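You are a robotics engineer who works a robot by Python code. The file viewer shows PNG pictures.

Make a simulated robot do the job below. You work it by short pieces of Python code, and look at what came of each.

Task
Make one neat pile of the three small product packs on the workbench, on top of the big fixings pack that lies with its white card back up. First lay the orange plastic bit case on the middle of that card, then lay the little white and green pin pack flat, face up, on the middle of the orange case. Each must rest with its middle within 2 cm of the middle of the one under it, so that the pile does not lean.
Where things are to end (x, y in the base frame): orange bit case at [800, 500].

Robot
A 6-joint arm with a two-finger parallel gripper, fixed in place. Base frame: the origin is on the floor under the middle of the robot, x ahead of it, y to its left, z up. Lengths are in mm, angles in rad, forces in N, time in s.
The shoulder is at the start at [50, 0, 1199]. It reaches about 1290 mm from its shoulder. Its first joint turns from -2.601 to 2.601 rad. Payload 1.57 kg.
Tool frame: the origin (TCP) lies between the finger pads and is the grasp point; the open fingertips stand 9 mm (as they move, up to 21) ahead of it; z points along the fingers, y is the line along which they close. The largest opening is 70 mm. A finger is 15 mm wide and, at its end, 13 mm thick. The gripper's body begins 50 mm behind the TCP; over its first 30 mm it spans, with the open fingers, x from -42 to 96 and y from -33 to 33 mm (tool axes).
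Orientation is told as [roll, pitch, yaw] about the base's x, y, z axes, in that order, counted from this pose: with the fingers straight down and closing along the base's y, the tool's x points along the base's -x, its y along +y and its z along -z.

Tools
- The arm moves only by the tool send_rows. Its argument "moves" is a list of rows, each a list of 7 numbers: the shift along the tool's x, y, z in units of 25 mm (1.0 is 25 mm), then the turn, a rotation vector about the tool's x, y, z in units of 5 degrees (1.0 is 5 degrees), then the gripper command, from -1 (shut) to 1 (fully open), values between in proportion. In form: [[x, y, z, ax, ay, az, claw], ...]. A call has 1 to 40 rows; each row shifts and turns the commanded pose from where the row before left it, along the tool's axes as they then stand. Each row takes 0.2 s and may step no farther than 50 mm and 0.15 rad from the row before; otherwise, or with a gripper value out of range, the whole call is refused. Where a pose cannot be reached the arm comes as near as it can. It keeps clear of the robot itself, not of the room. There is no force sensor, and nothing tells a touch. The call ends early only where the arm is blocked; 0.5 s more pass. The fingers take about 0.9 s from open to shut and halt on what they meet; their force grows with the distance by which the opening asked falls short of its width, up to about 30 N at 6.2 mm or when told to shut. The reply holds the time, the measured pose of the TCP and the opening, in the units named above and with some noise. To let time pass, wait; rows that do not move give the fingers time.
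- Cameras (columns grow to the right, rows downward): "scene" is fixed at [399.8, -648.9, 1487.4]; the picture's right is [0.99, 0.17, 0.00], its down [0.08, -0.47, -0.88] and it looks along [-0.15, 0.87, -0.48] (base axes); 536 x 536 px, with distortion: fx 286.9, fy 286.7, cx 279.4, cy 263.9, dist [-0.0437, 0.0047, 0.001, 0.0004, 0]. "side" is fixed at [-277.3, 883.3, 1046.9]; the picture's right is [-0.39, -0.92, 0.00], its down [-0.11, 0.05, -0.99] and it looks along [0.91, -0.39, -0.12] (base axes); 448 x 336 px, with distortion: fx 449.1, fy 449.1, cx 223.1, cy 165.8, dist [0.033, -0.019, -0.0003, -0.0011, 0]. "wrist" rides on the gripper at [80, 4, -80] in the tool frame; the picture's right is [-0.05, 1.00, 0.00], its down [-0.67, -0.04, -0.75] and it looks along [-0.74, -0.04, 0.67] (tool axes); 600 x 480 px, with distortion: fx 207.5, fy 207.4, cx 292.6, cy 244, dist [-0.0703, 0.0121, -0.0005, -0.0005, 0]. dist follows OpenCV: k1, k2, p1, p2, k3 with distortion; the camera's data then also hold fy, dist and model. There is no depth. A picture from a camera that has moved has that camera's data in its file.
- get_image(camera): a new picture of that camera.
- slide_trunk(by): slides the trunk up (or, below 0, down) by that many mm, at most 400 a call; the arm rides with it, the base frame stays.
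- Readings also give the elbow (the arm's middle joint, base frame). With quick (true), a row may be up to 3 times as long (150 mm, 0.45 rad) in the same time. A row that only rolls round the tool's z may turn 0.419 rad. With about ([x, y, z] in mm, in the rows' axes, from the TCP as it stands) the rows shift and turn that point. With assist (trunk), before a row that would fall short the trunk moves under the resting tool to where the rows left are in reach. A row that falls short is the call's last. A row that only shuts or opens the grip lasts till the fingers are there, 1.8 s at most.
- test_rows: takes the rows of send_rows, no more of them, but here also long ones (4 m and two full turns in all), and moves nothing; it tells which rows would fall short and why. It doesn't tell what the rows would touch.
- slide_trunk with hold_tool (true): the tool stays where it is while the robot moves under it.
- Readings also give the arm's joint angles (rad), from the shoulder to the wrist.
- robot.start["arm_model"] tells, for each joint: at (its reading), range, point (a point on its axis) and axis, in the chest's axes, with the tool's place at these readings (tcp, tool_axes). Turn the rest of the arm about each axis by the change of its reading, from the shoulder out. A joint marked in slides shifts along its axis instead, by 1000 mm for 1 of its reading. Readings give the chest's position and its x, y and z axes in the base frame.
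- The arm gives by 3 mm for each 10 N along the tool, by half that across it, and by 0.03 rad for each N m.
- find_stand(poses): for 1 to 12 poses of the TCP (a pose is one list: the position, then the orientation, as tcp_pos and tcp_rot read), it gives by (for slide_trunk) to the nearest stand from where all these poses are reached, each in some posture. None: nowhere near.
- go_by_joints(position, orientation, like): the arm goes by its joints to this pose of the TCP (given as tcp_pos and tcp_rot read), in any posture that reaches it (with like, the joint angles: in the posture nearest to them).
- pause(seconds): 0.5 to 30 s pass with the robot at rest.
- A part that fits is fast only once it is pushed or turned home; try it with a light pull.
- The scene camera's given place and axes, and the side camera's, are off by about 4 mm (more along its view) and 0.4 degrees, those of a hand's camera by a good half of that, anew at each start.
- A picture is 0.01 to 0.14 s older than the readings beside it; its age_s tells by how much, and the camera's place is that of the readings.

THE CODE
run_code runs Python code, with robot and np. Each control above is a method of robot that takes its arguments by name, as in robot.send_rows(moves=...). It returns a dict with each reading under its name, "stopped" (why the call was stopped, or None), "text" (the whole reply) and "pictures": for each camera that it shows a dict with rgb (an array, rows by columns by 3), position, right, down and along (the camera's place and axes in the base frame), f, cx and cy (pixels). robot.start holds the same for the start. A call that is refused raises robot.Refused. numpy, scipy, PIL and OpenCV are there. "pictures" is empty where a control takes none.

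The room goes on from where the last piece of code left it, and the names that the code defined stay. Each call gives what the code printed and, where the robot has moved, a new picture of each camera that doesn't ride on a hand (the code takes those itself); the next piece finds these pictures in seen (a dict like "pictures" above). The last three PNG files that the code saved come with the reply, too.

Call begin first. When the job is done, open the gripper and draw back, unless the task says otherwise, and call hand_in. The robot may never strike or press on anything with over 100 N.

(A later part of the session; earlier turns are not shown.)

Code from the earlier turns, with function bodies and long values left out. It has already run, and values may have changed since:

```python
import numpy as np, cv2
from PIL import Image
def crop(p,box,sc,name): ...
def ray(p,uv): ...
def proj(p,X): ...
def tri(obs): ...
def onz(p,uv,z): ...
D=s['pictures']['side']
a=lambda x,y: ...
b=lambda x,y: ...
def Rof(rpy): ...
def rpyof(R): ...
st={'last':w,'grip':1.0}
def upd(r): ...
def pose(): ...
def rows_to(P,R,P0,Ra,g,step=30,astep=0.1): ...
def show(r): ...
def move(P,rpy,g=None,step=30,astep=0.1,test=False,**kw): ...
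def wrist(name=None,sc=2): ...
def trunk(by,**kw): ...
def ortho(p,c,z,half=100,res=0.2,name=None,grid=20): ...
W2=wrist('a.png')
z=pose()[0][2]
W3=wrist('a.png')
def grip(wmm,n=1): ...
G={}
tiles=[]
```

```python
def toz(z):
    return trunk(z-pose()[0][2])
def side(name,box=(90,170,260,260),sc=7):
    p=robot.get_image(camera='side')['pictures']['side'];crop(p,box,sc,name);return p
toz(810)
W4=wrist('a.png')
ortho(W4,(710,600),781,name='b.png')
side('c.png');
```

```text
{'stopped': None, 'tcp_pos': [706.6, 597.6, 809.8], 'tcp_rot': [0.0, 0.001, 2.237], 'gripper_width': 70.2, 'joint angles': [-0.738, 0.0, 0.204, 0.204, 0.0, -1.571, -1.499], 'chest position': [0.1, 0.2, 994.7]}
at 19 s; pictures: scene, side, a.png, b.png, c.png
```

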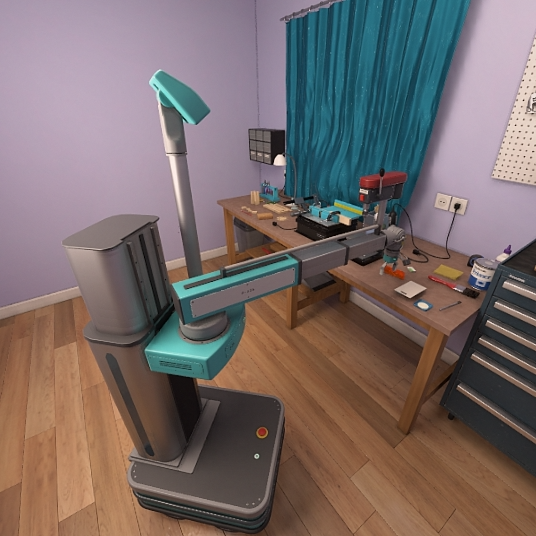

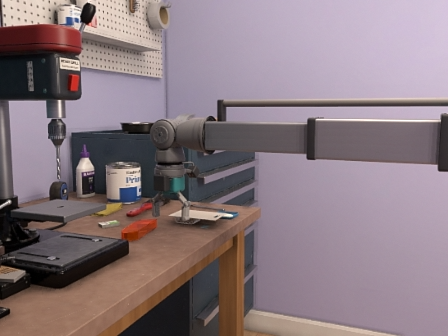

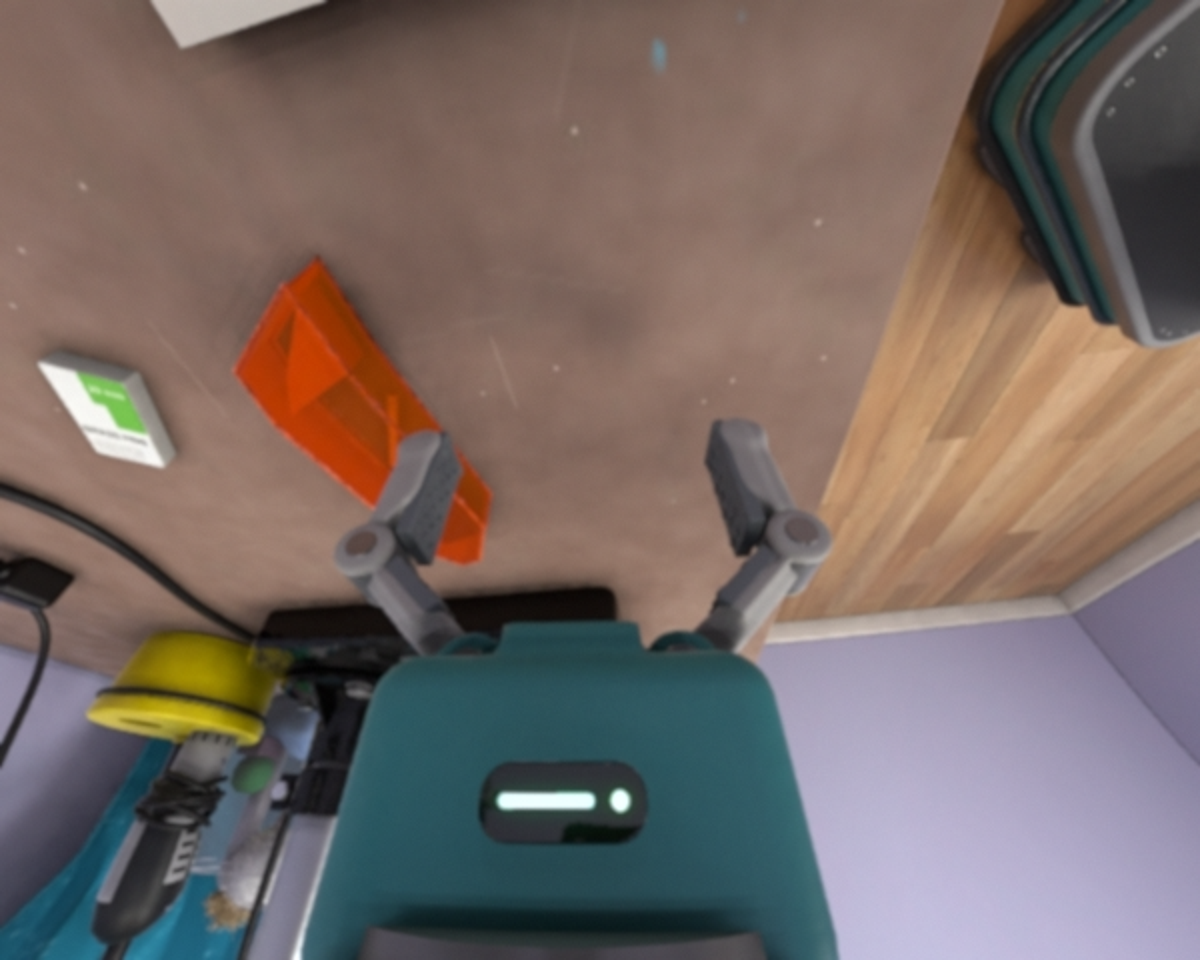

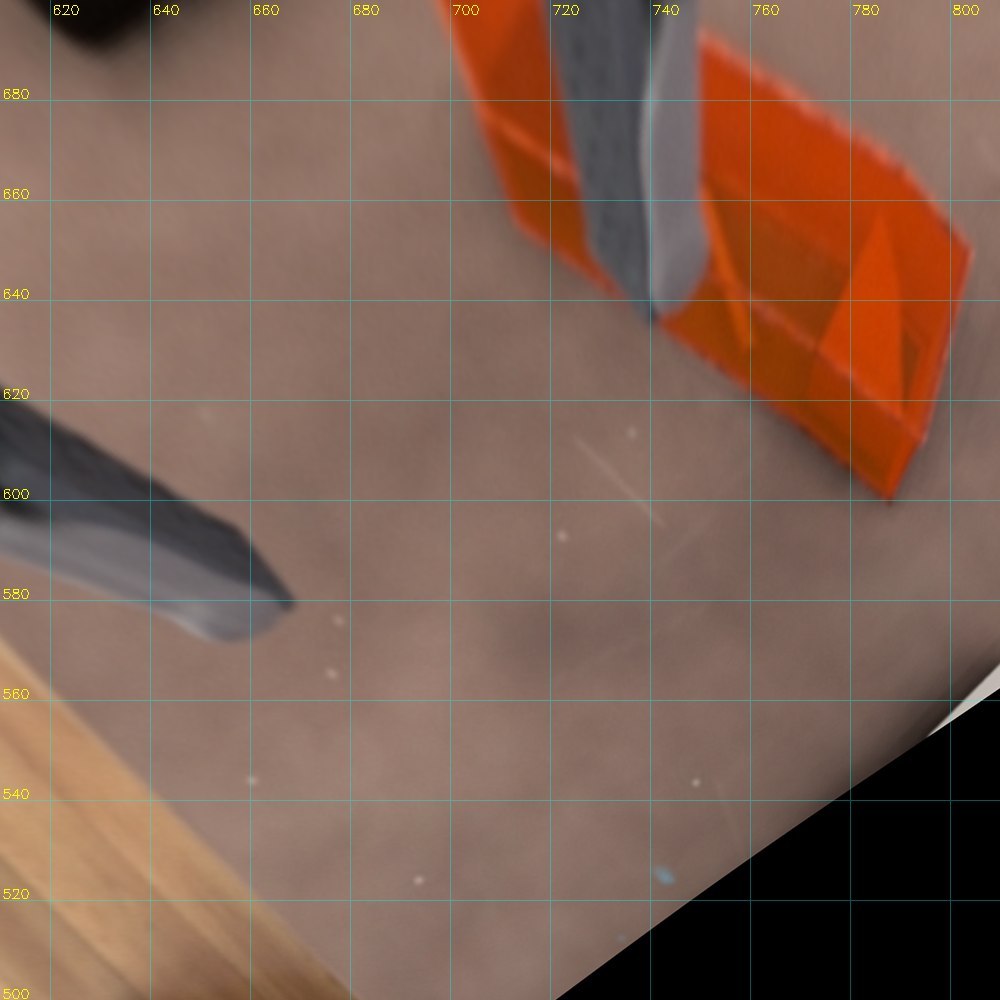

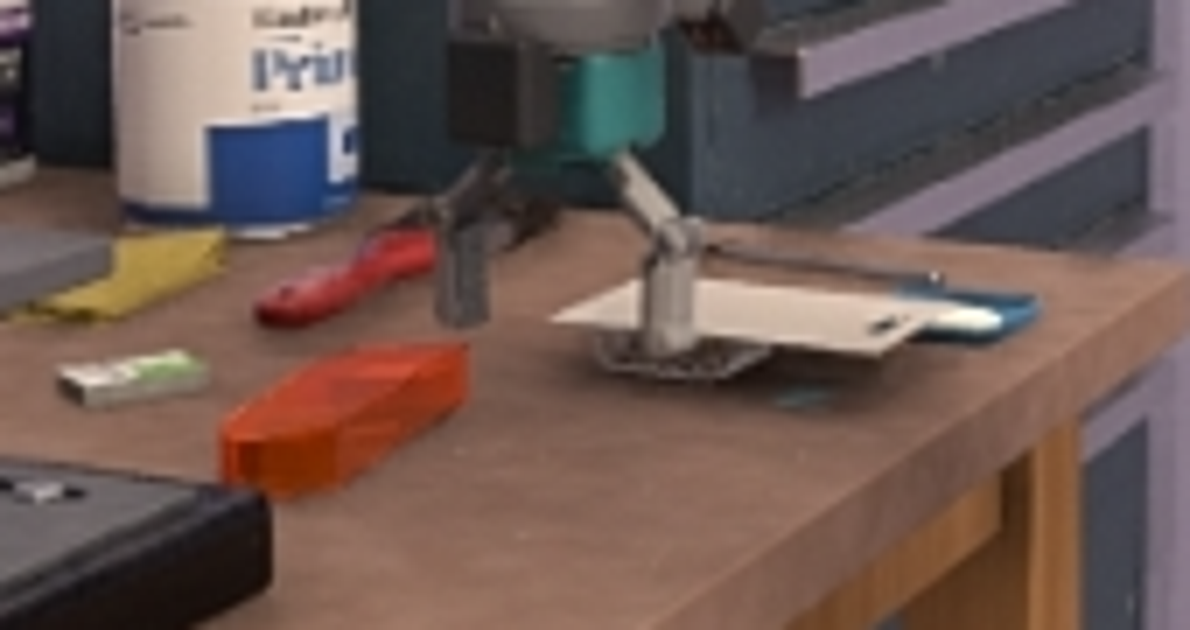

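```python
toz(873)
W5=wrist()
upd(robot.pause(seconds=2))
W6=wrist('a.png')
print(np.abs(W5['rgb'].astype(int)-W6['rgb']).mean())
ortho(W5,(750,660),781,name='b.png')
ortho(W6,(750,660),781,name='c.png');
```

```text
{'stopped': None, 'tcp_pos': [707.4, 598.8, 871.9], 'tcp_rot': [0.0, 0.001, 2.237], 'gripper_width': 70.2, 'joint angles': [-0.738, 0.0, 0.204, 0.204, 0.0, -1.571, -1.497], 'chest position': [0.1, 0.3, 1058.0]}
8.732658564814814
at 22 s; pictures: scene, side, a.png, b.png, c.png
```

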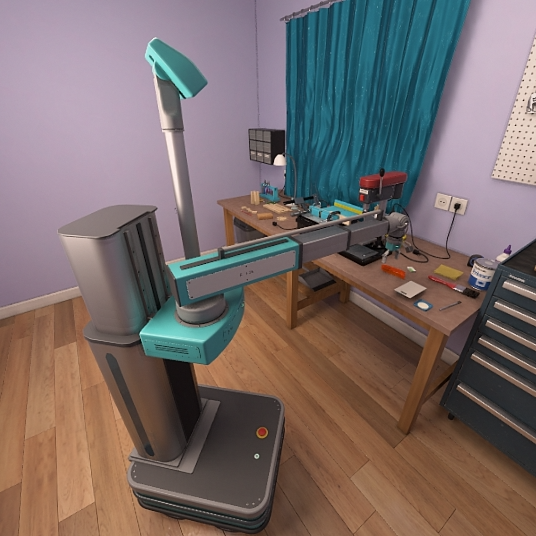

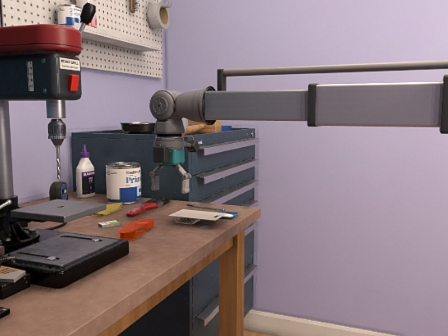

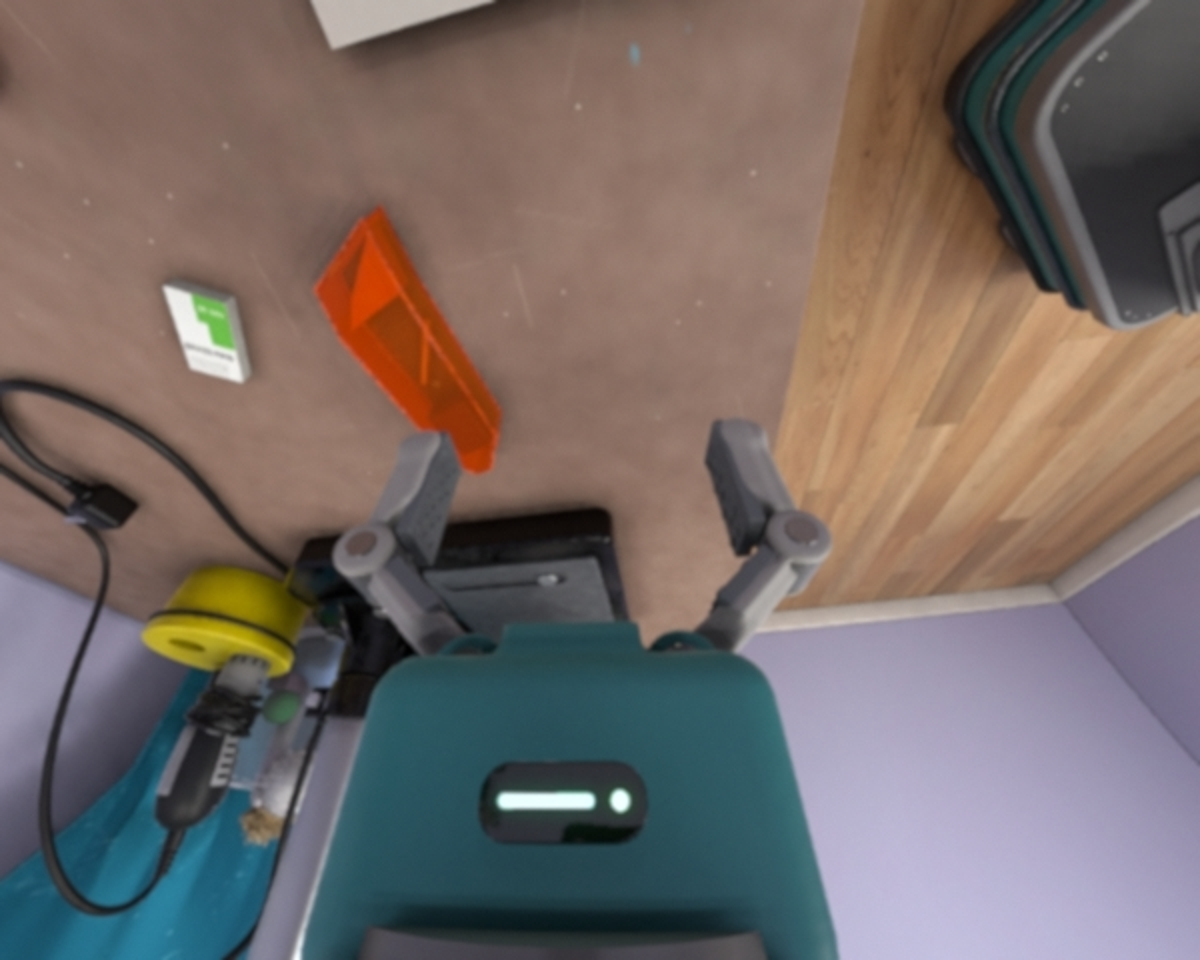

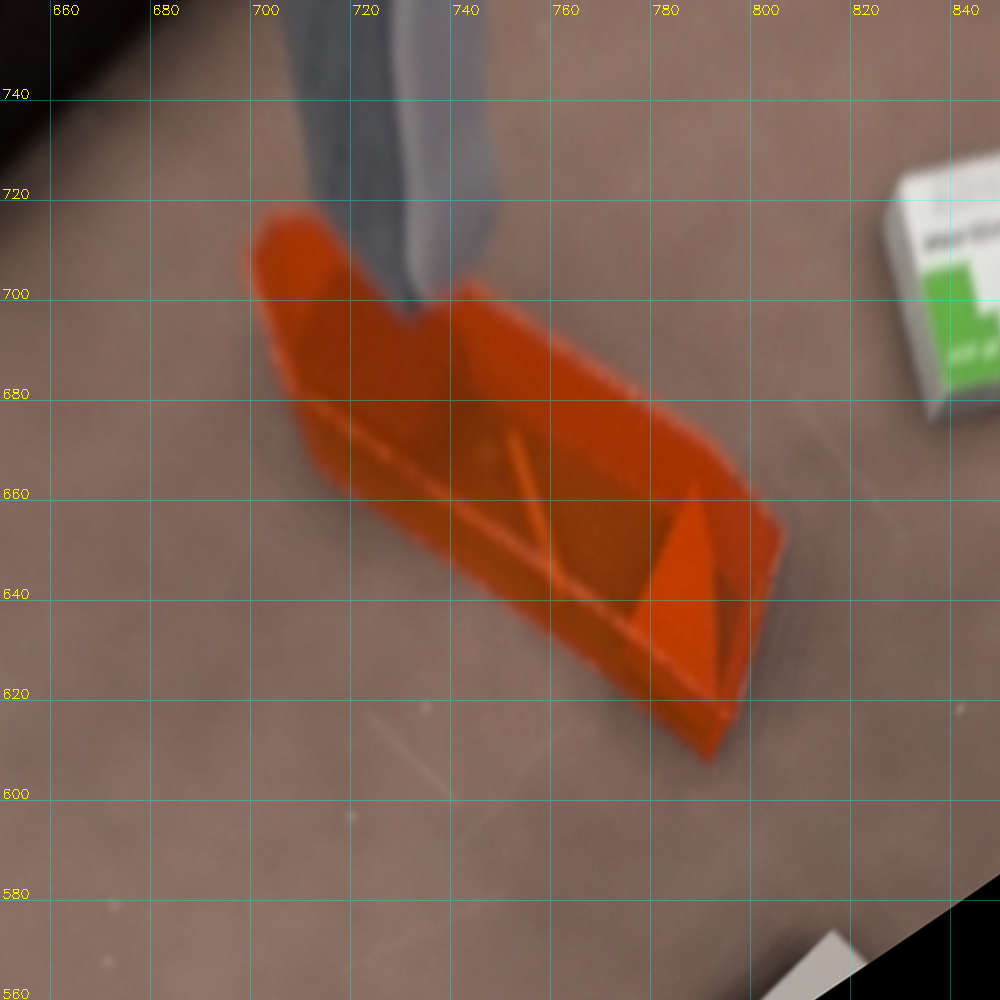

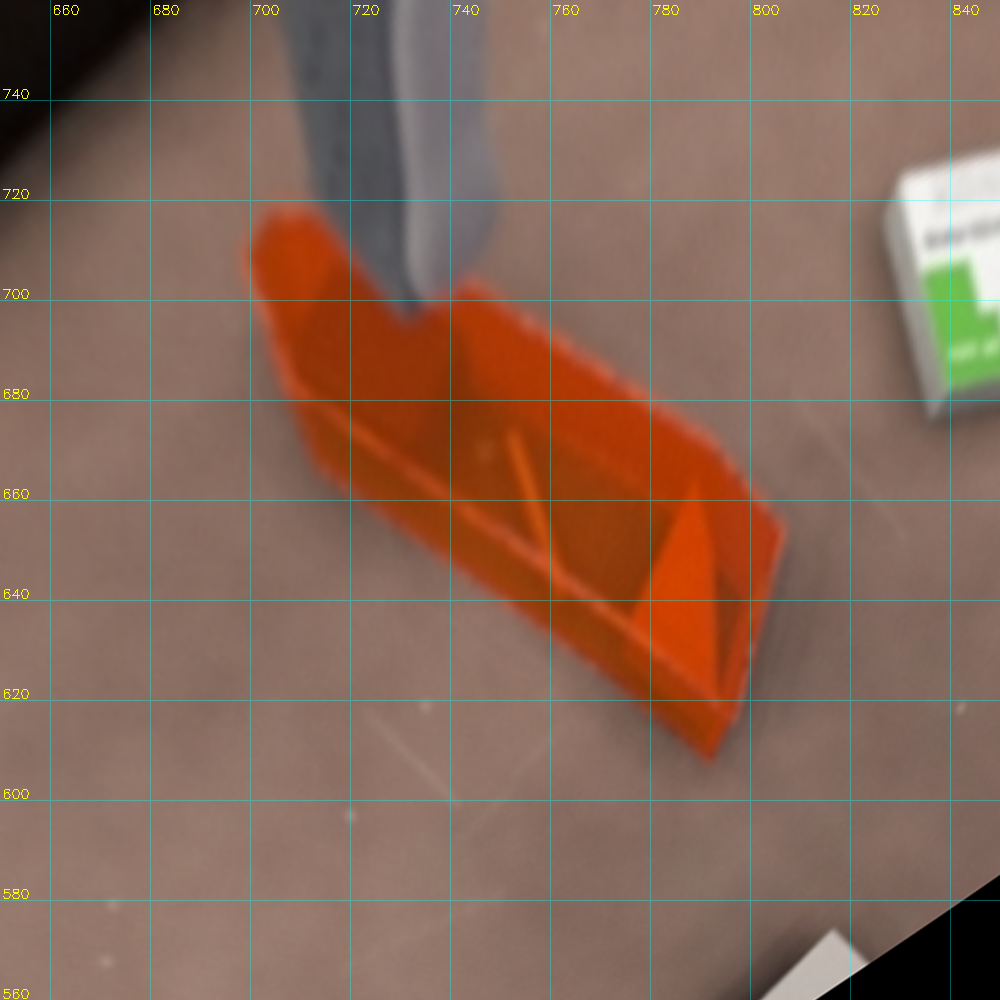

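```python
z=pose()[0][2]
move([755,672,z],[0,0,2.53])
upd(robot.pause(seconds=0.5))
W7=wrist('a.png')
ortho(W7,(750,660),781,name='b.png');
```

```text
{'stopped': None, 'tcp_pos': [755.1, 670.3, 872.9], 'tcp_rot': [-0.001, -0.008, 2.532], 'gripper_width': 70.2, 'joint angles': [-0.759, 0.0, 0.246, 0.246, 0.007, -1.571, -1.772], 'chest position': [-0.6, 0.5, 1060.2]}
at 24 s; pictures: scene, side, a.png, b.png
```

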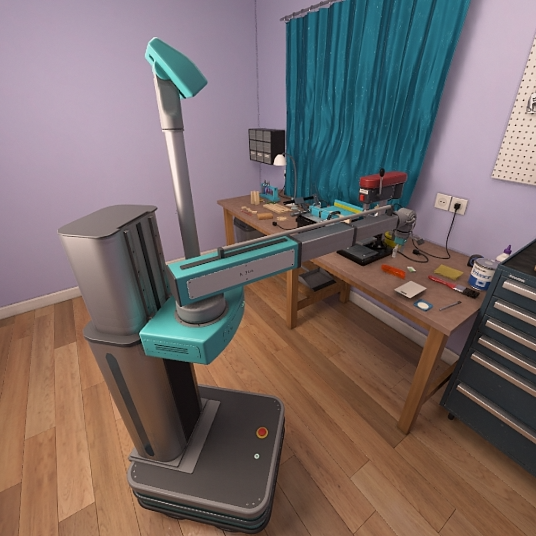

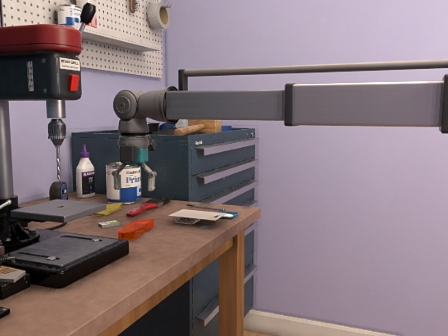

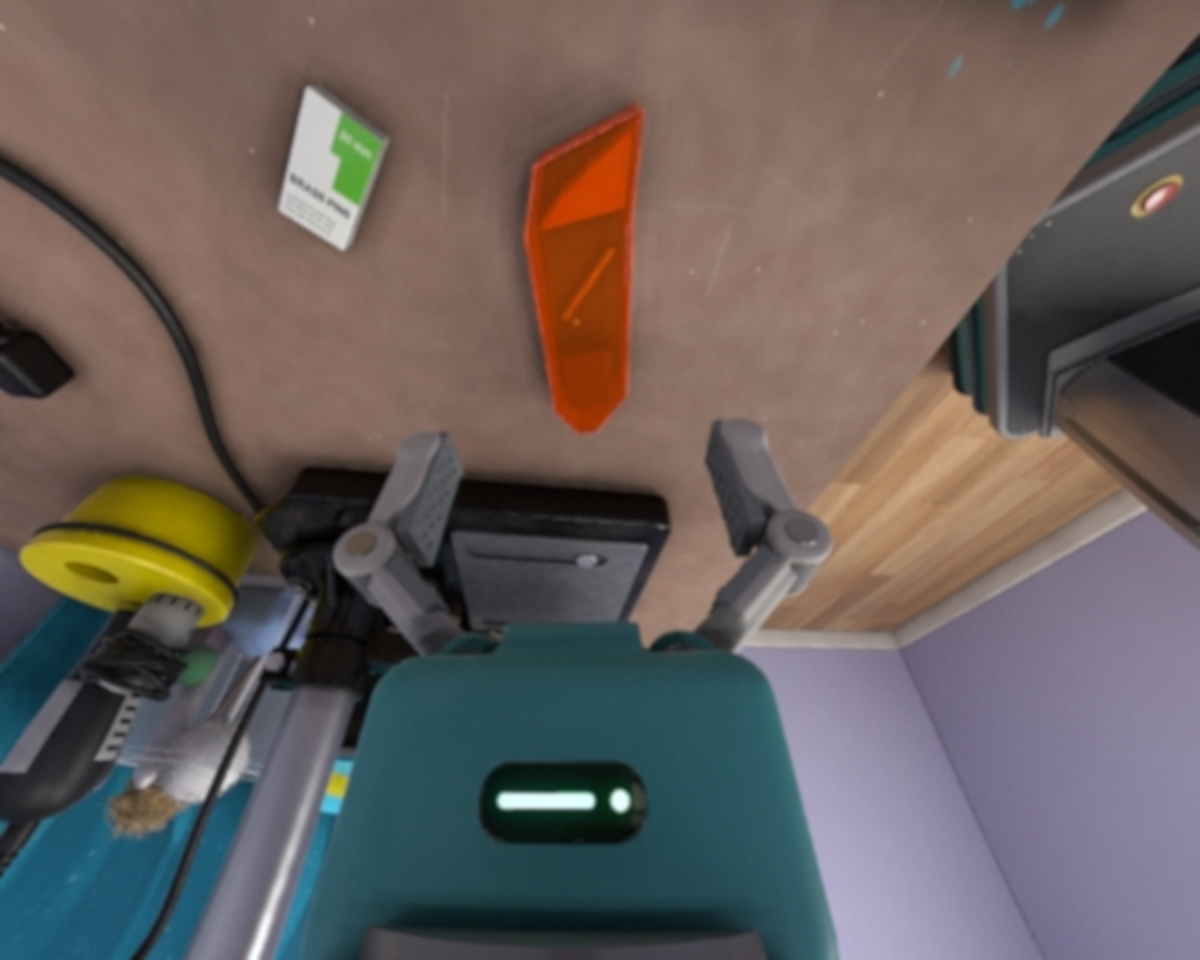

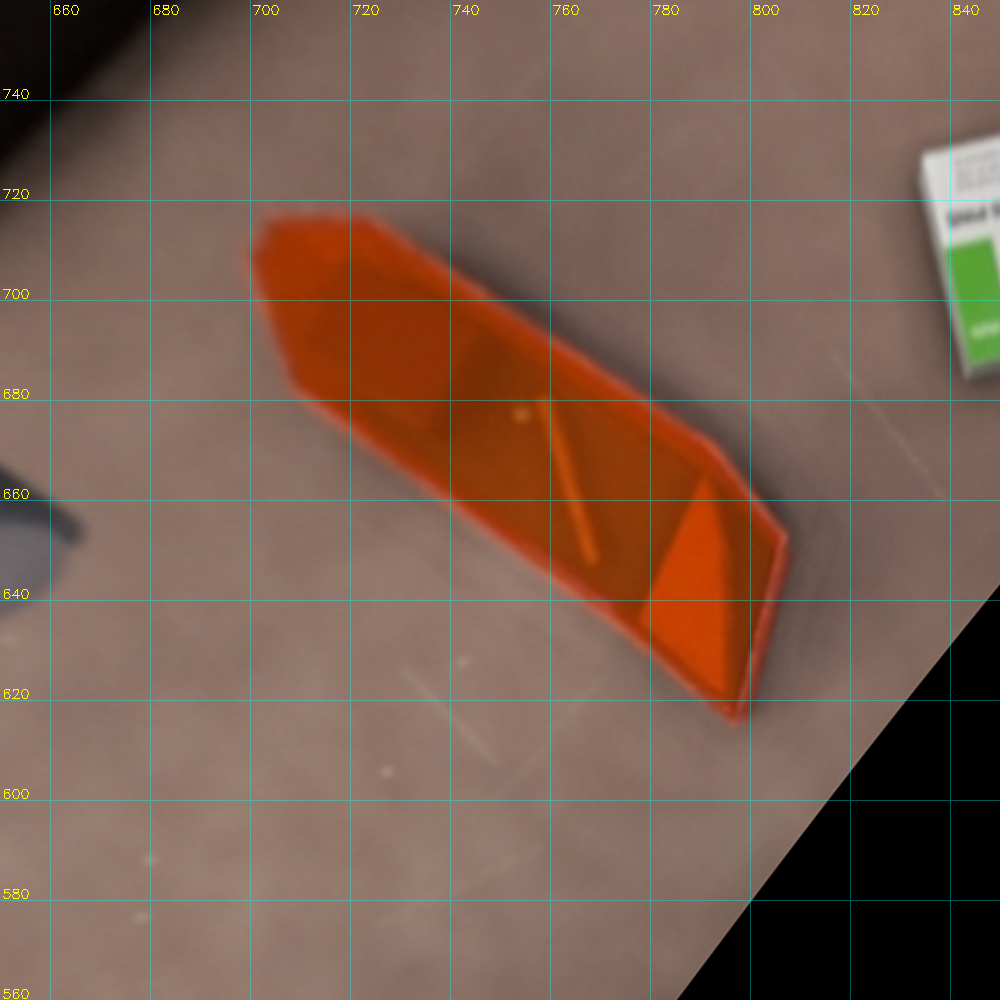

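```python
h=lambda x,y:((x+.5)/2-.5,(y+.5)/2-.5)
for n,o in [('pinA',[(W6,h(164,286)),(W7,h(308,86)),(W4,h(39,363))]),('pinB',[(W6,h(228,303)),(W7,h(383,140)),(W4,h(124,385))]),('pinC',[(W6,h(244,381)),(W7,h(343,250)),(W4,h(164,467))]),('pinD',[(W6,h(192,369)),(W7,h(278,209)),(W4,h(97,451))]),
 ('speck1',[(W6,h(578,106)),(W7,h(881,94)),(W4,h(574,131))]),('speck2',[(W6,h(563,292)),(W7,h(758,269)),(W4,h(556,368))]),('speck3',[(W6,h(506,314)),(W7,h(692,272)),(W4,h(483,393))]),('blue',[(W6,h(634,53)),(W7,h(956,66)),(W4,h(659,54))])]:
    print(n,*tri(o))
toz(812)
upd(robot.pause(seconds=0.5))
W8=wrist('a.png')
ortho(W8,(750,660),781,name='b.png');side('c.png');
```

```text
pinA [869.82 697.59 769.73] [array([-0.2, -0.7]), array([0.5, 1.8]), array([-1.1, -0.3])]
pinB [844.79 691.29 769.29] [array([-1. , -0.5]), array([0.9, 2.2]), array([-0.4, -0.9])]
pinC [835.2  736.86 768.6 ] [array([-0.5, -0.1]), array([0.5, 0.7]), array([ 0. , -0.4])]
pinD [860.17 742.95 768.83] [array([-0.7, -1. ]), array([0.5, 1.5]), array([-0. ,  0.1])]
speck1 [748.25 545.43 761.82] [array([-0.2, -0.4]), array([-0.1,  0.2]), array([0.2, 0.1])]
speck2 [716.44 604.05 760.94] [array([-0.1, -0.5]), array([-0.1,  0.4]), array([-0. ,  0.1])]
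speck3 [733.05 628.34 760.98] [array([-0.1, -0.5]), array([-0. ,  0.4]), array([-0. ,  0.1])]
blue [740.95 523.38 762.34] [array([ 0. , -0.4]), array([-0.1,  0.1]), array([-0.1,  0.3])]
{'stopped': None, 'tcp_pos': [754.9, 670.3, 811.6], 'tcp_rot': [-0.003, -0.008, 2.531], 'gripper_width': 70.2, 'joint angles': [-0.759, 0.0, 0.246, 0.246, 0.007, -1.569, -1.77], 'chest position': [0.1, 0.2, 997.8]}
at 26 s; pictures: scene, side, a.png, b.png, c.png
```

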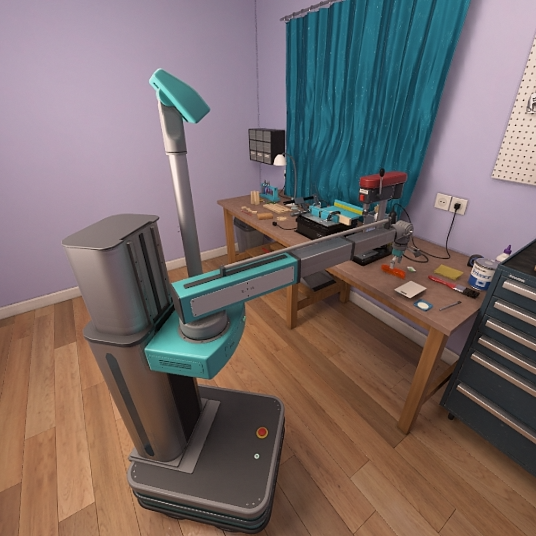

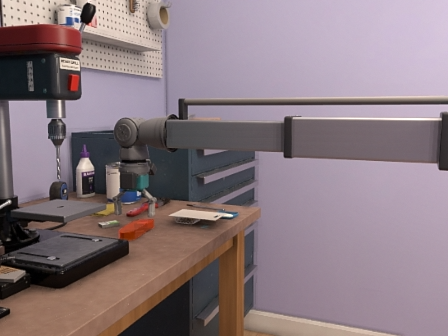

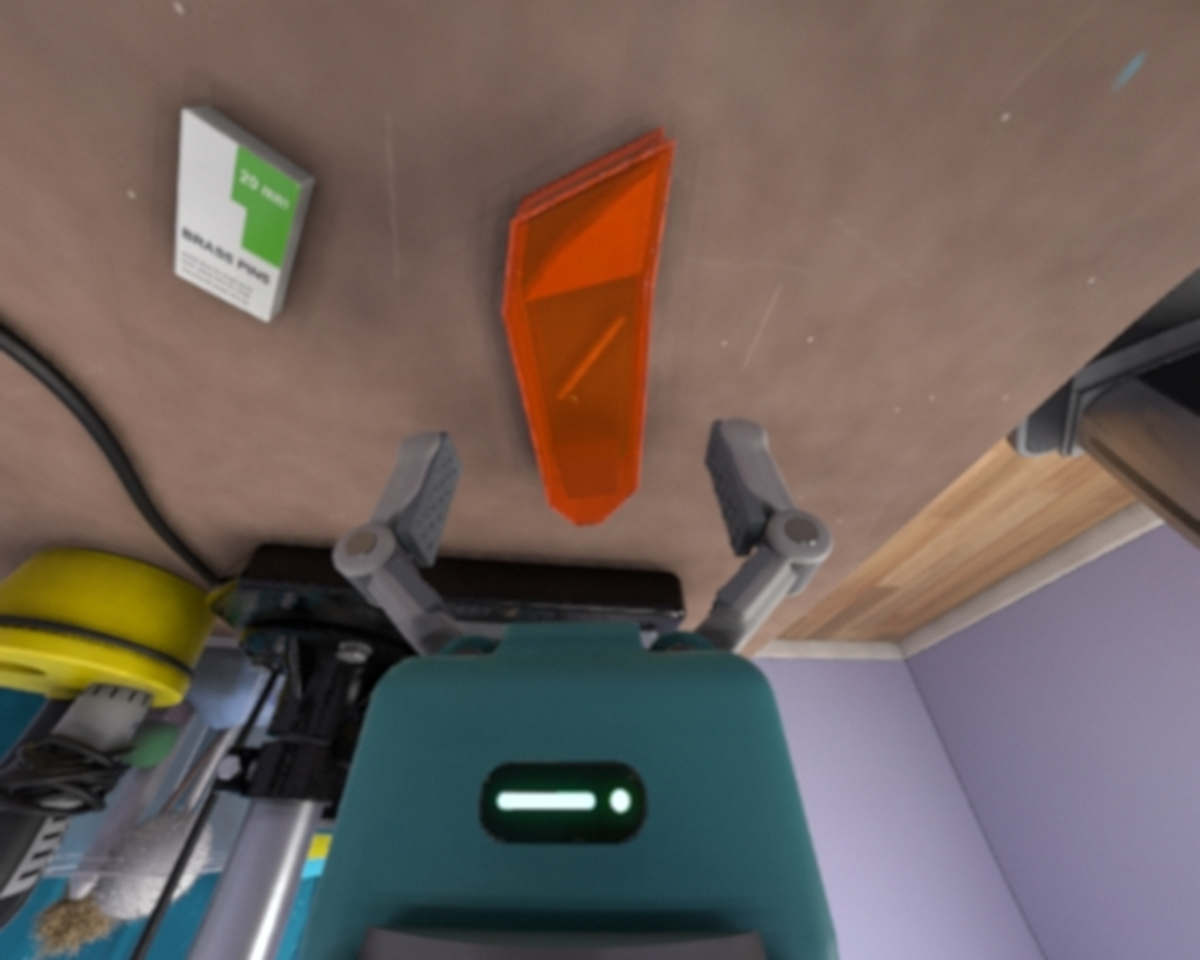

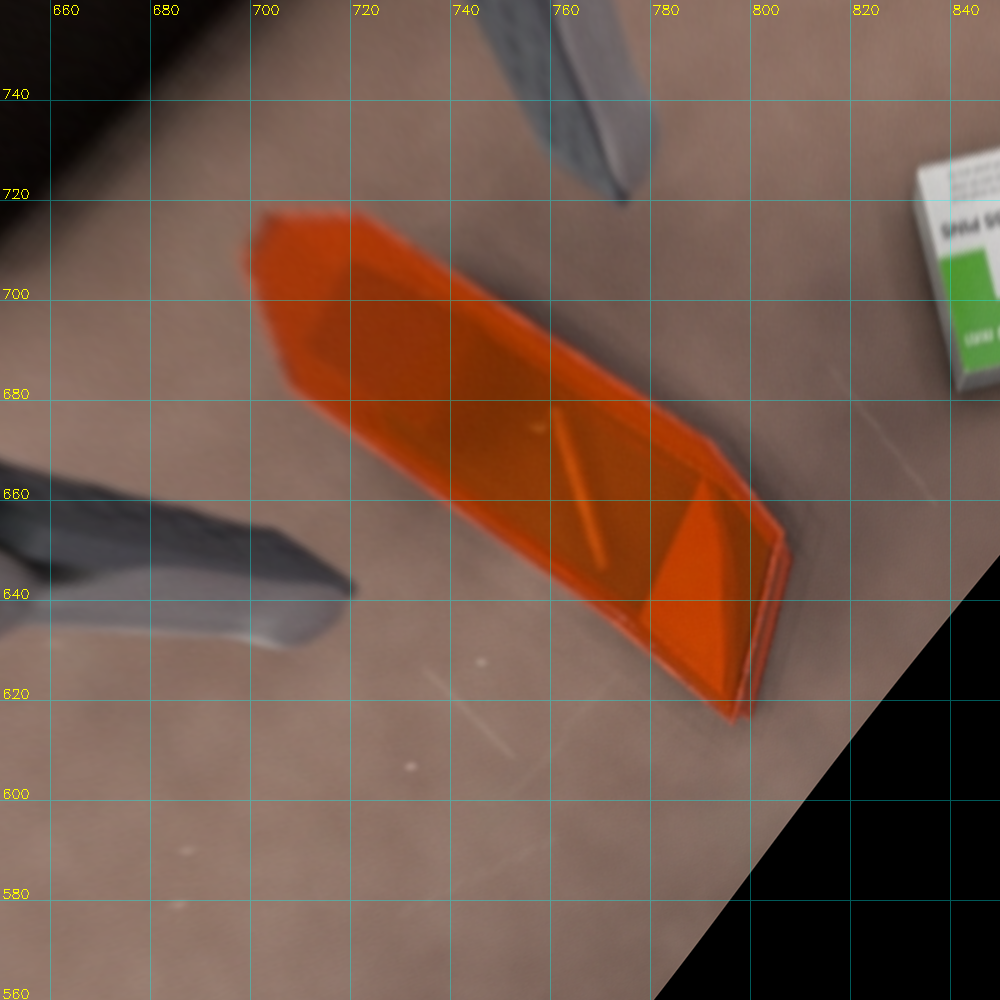

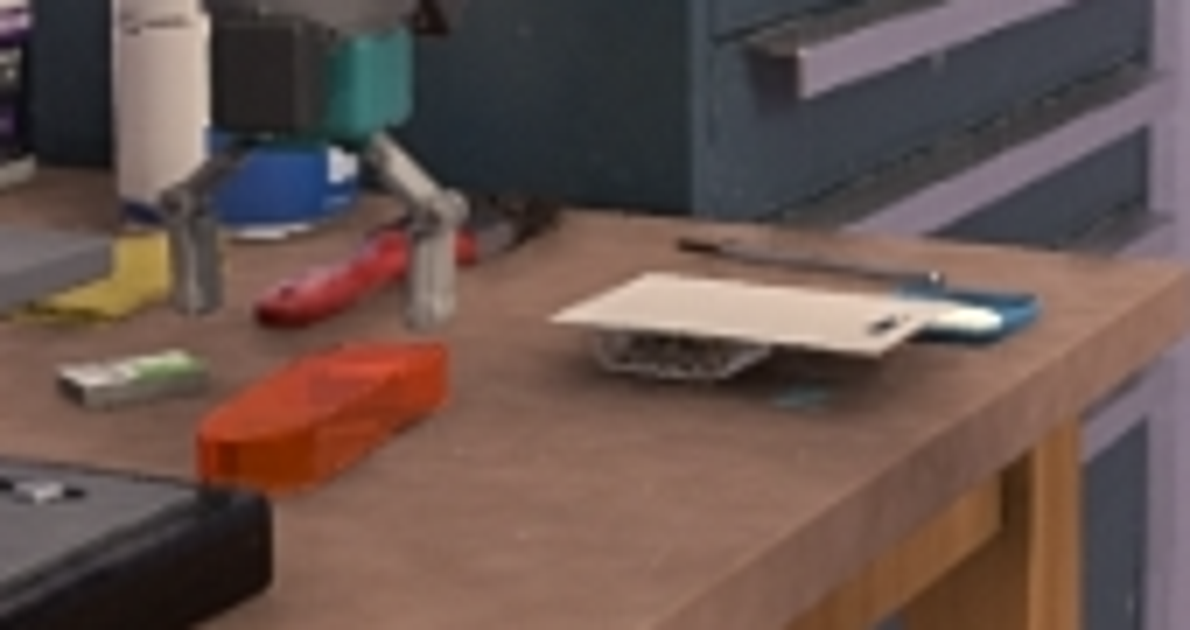

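```python
cs=lambda x,y:(90+(x+.5)/7-.5,170+(y+.5)/7-.5)
C=np.array([798.5,497.5]);U=np.array([1,1])/2**.5;N=np.array([-1,1])/2**.5
for n,uv,zz in [('c2',cs(552,320),781),('c1',cs(878,355),781),('bl',cs(612,373),759),('br',cs(722,378),759),('far',cs(770,354),759),('tl',cs(596,340),778)]:
    X=onz(D,uv,zz);print(n,X,(X[:2]-C)@U,(X[:2]-C)@N)
toz(785)
upd(robot.pause(seconds=0.5));show(st['last'])
W9=wrist('a.png');side('b.png');
p=robot.get_image(camera='side')['pictures']['side'];crop(p,(160,200,245,235),14,'c.png')
```

```text
c2 [816.79 573.82 781.  ] 66.8989438685401 41.034094502566965
c1 [720.91 483.71 781.  ] -64.60980559941422 45.112405624642975
bl [816.45 551.35 759.  ] 50.774322553961134 25.387805570024124
br [793.49 516.39 759.  ] 9.812746112308513 16.895759215140192
far [820.94 487.74 759.  ] 8.964653339205615 -22.77065095705795
tl [792.68 564.41 778.  ] 43.199063810766184 51.42699536425873
{'stopped': None, 'tcp_pos': [754.2, 671.5, 785.2], 'tcp_rot': [-0.003, -0.008, 2.531], 'gripper_width': 70.2, 'joint angles': [-0.759, 0.0, 0.246, 0.246, 0.007, -1.569, -1.77], 'chest position': [0.1, 0.6, 971.5]}
{'stopped': None, 'tcp_pos': [754.3, 671.5, 785.2], 'tcp_rot': [-0.003, -0.008, 2.531], 'gripper_width': 70.2, 'joint angles': [-0.759, 0.0, 0.246, 0.246, 0.007, -1.569, -1.77], 'chest position': [0.1, 0.6, 971.5]}
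at 27 s; pictures: scene, side, a.png, b.png, c.png
```

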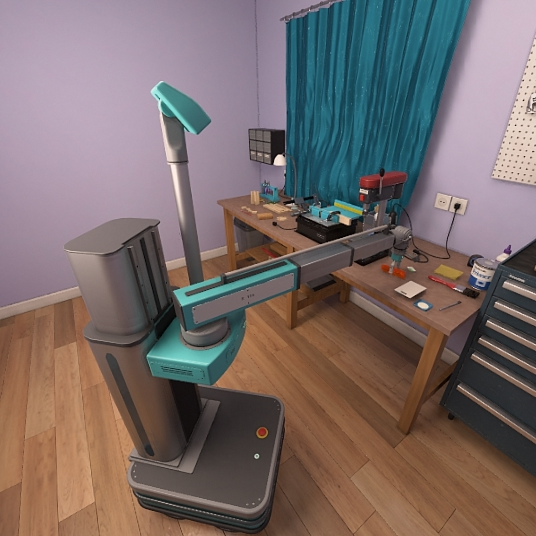

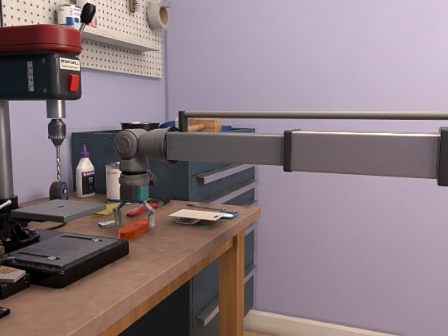

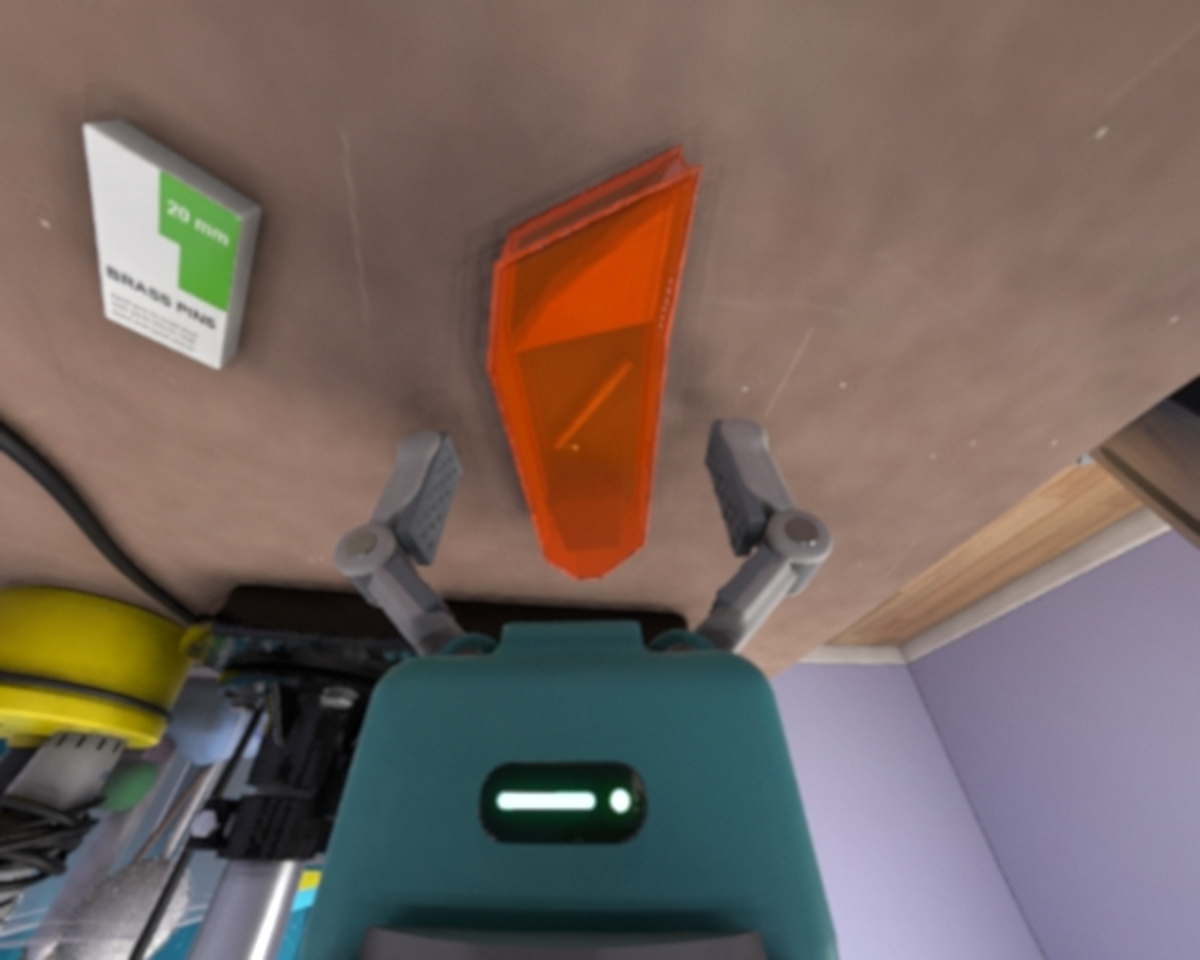

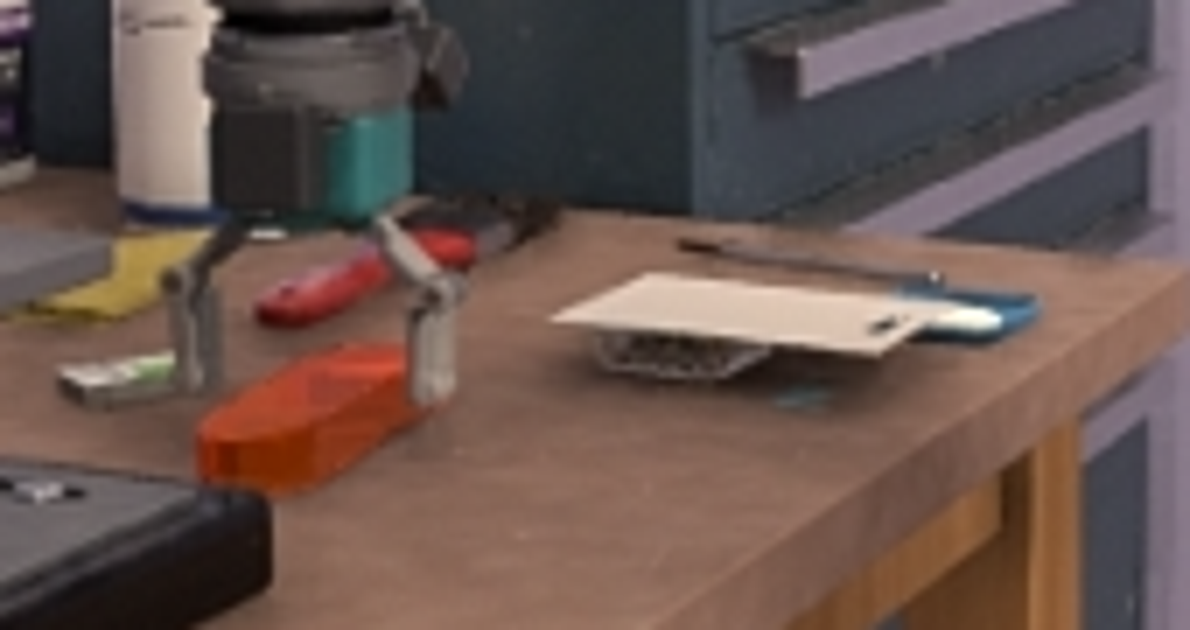

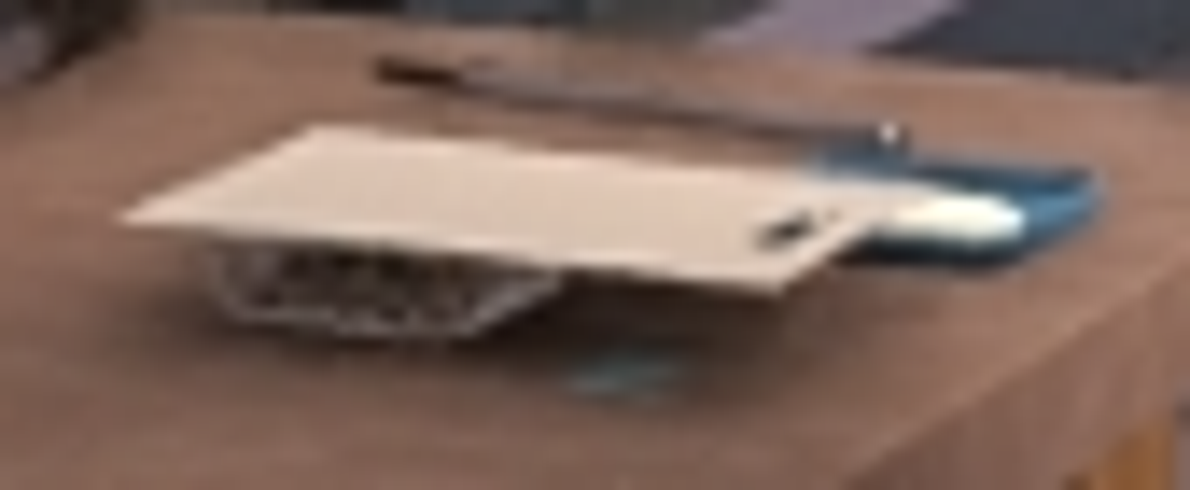

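```python
grip(48);grip(33,2)
W10=wrist('a.png');Pg=pose()
trunk(15)
upd(robot.pause(seconds=0.5))
trunk(45)
upd(robot.pause(seconds=0.5));show(st['last'])
W11=wrist('b.png');side('c.png');
```

```text
{'stopped': None, 'tcp_pos': [754.3, 669.9, 785.6], 'tcp_rot': [-0.003, -0.008, 2.531], 'gripper_width': 48.0, 'joint angles': [-0.759, 0.0, 0.246, 0.246, 0.007, -1.569, -1.77], 'chest position': [0.1, 0.6, 971.5]}
{'stopped': None, 'tcp_pos': [754.3, 669.8, 785.7], 'tcp_rot': [-0.003, -0.008, 2.531], 'gripper_width': 39.7, 'joint angles': [-0.759, 0.0, 0.246, 0.246, 0.007, -1.569, -1.77], 'chest position': [0.0, 0.5, 971.5]}
{'stopped': None, 'tcp_pos': [755.5, 670.5, 801.0], 'tcp_rot': [-0.003, -0.008, 2.531], 'gripper_width': 39.7, 'joint angles': [-0.759, 0.0, 0.246, 0.246, 0.007, -1.569, -1.77], 'chest position': [0.5, 0.9, 987.3]}
{'stopped': None, 'tcp_pos': [754.4, 670.2, 845.4], 'tcp_rot': [-0.003, -0.008, 2.531], 'gripper_width': 39.7, 'joint angles': [-0.759, 0.0, 0.246, 0.246, 0.007, -1.569, -1.77], 'chest position': [0.4, -0.0, 1031.4]}
{'stopped': None, 'tcp_pos': [754.4, 670.2, 845.4], 'tcp_rot': [-0.003, -0.008, 2.531], 'gripper_width': 39.7, 'joint angles': [-0.759, 0.0, 0.246, 0.246, 0.007, -1.569, -1.77], 'chest position': [0.3, -0.0, 1031.4]}
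at 32 s; pictures: scene, side, a.png, b.png, c.png
```

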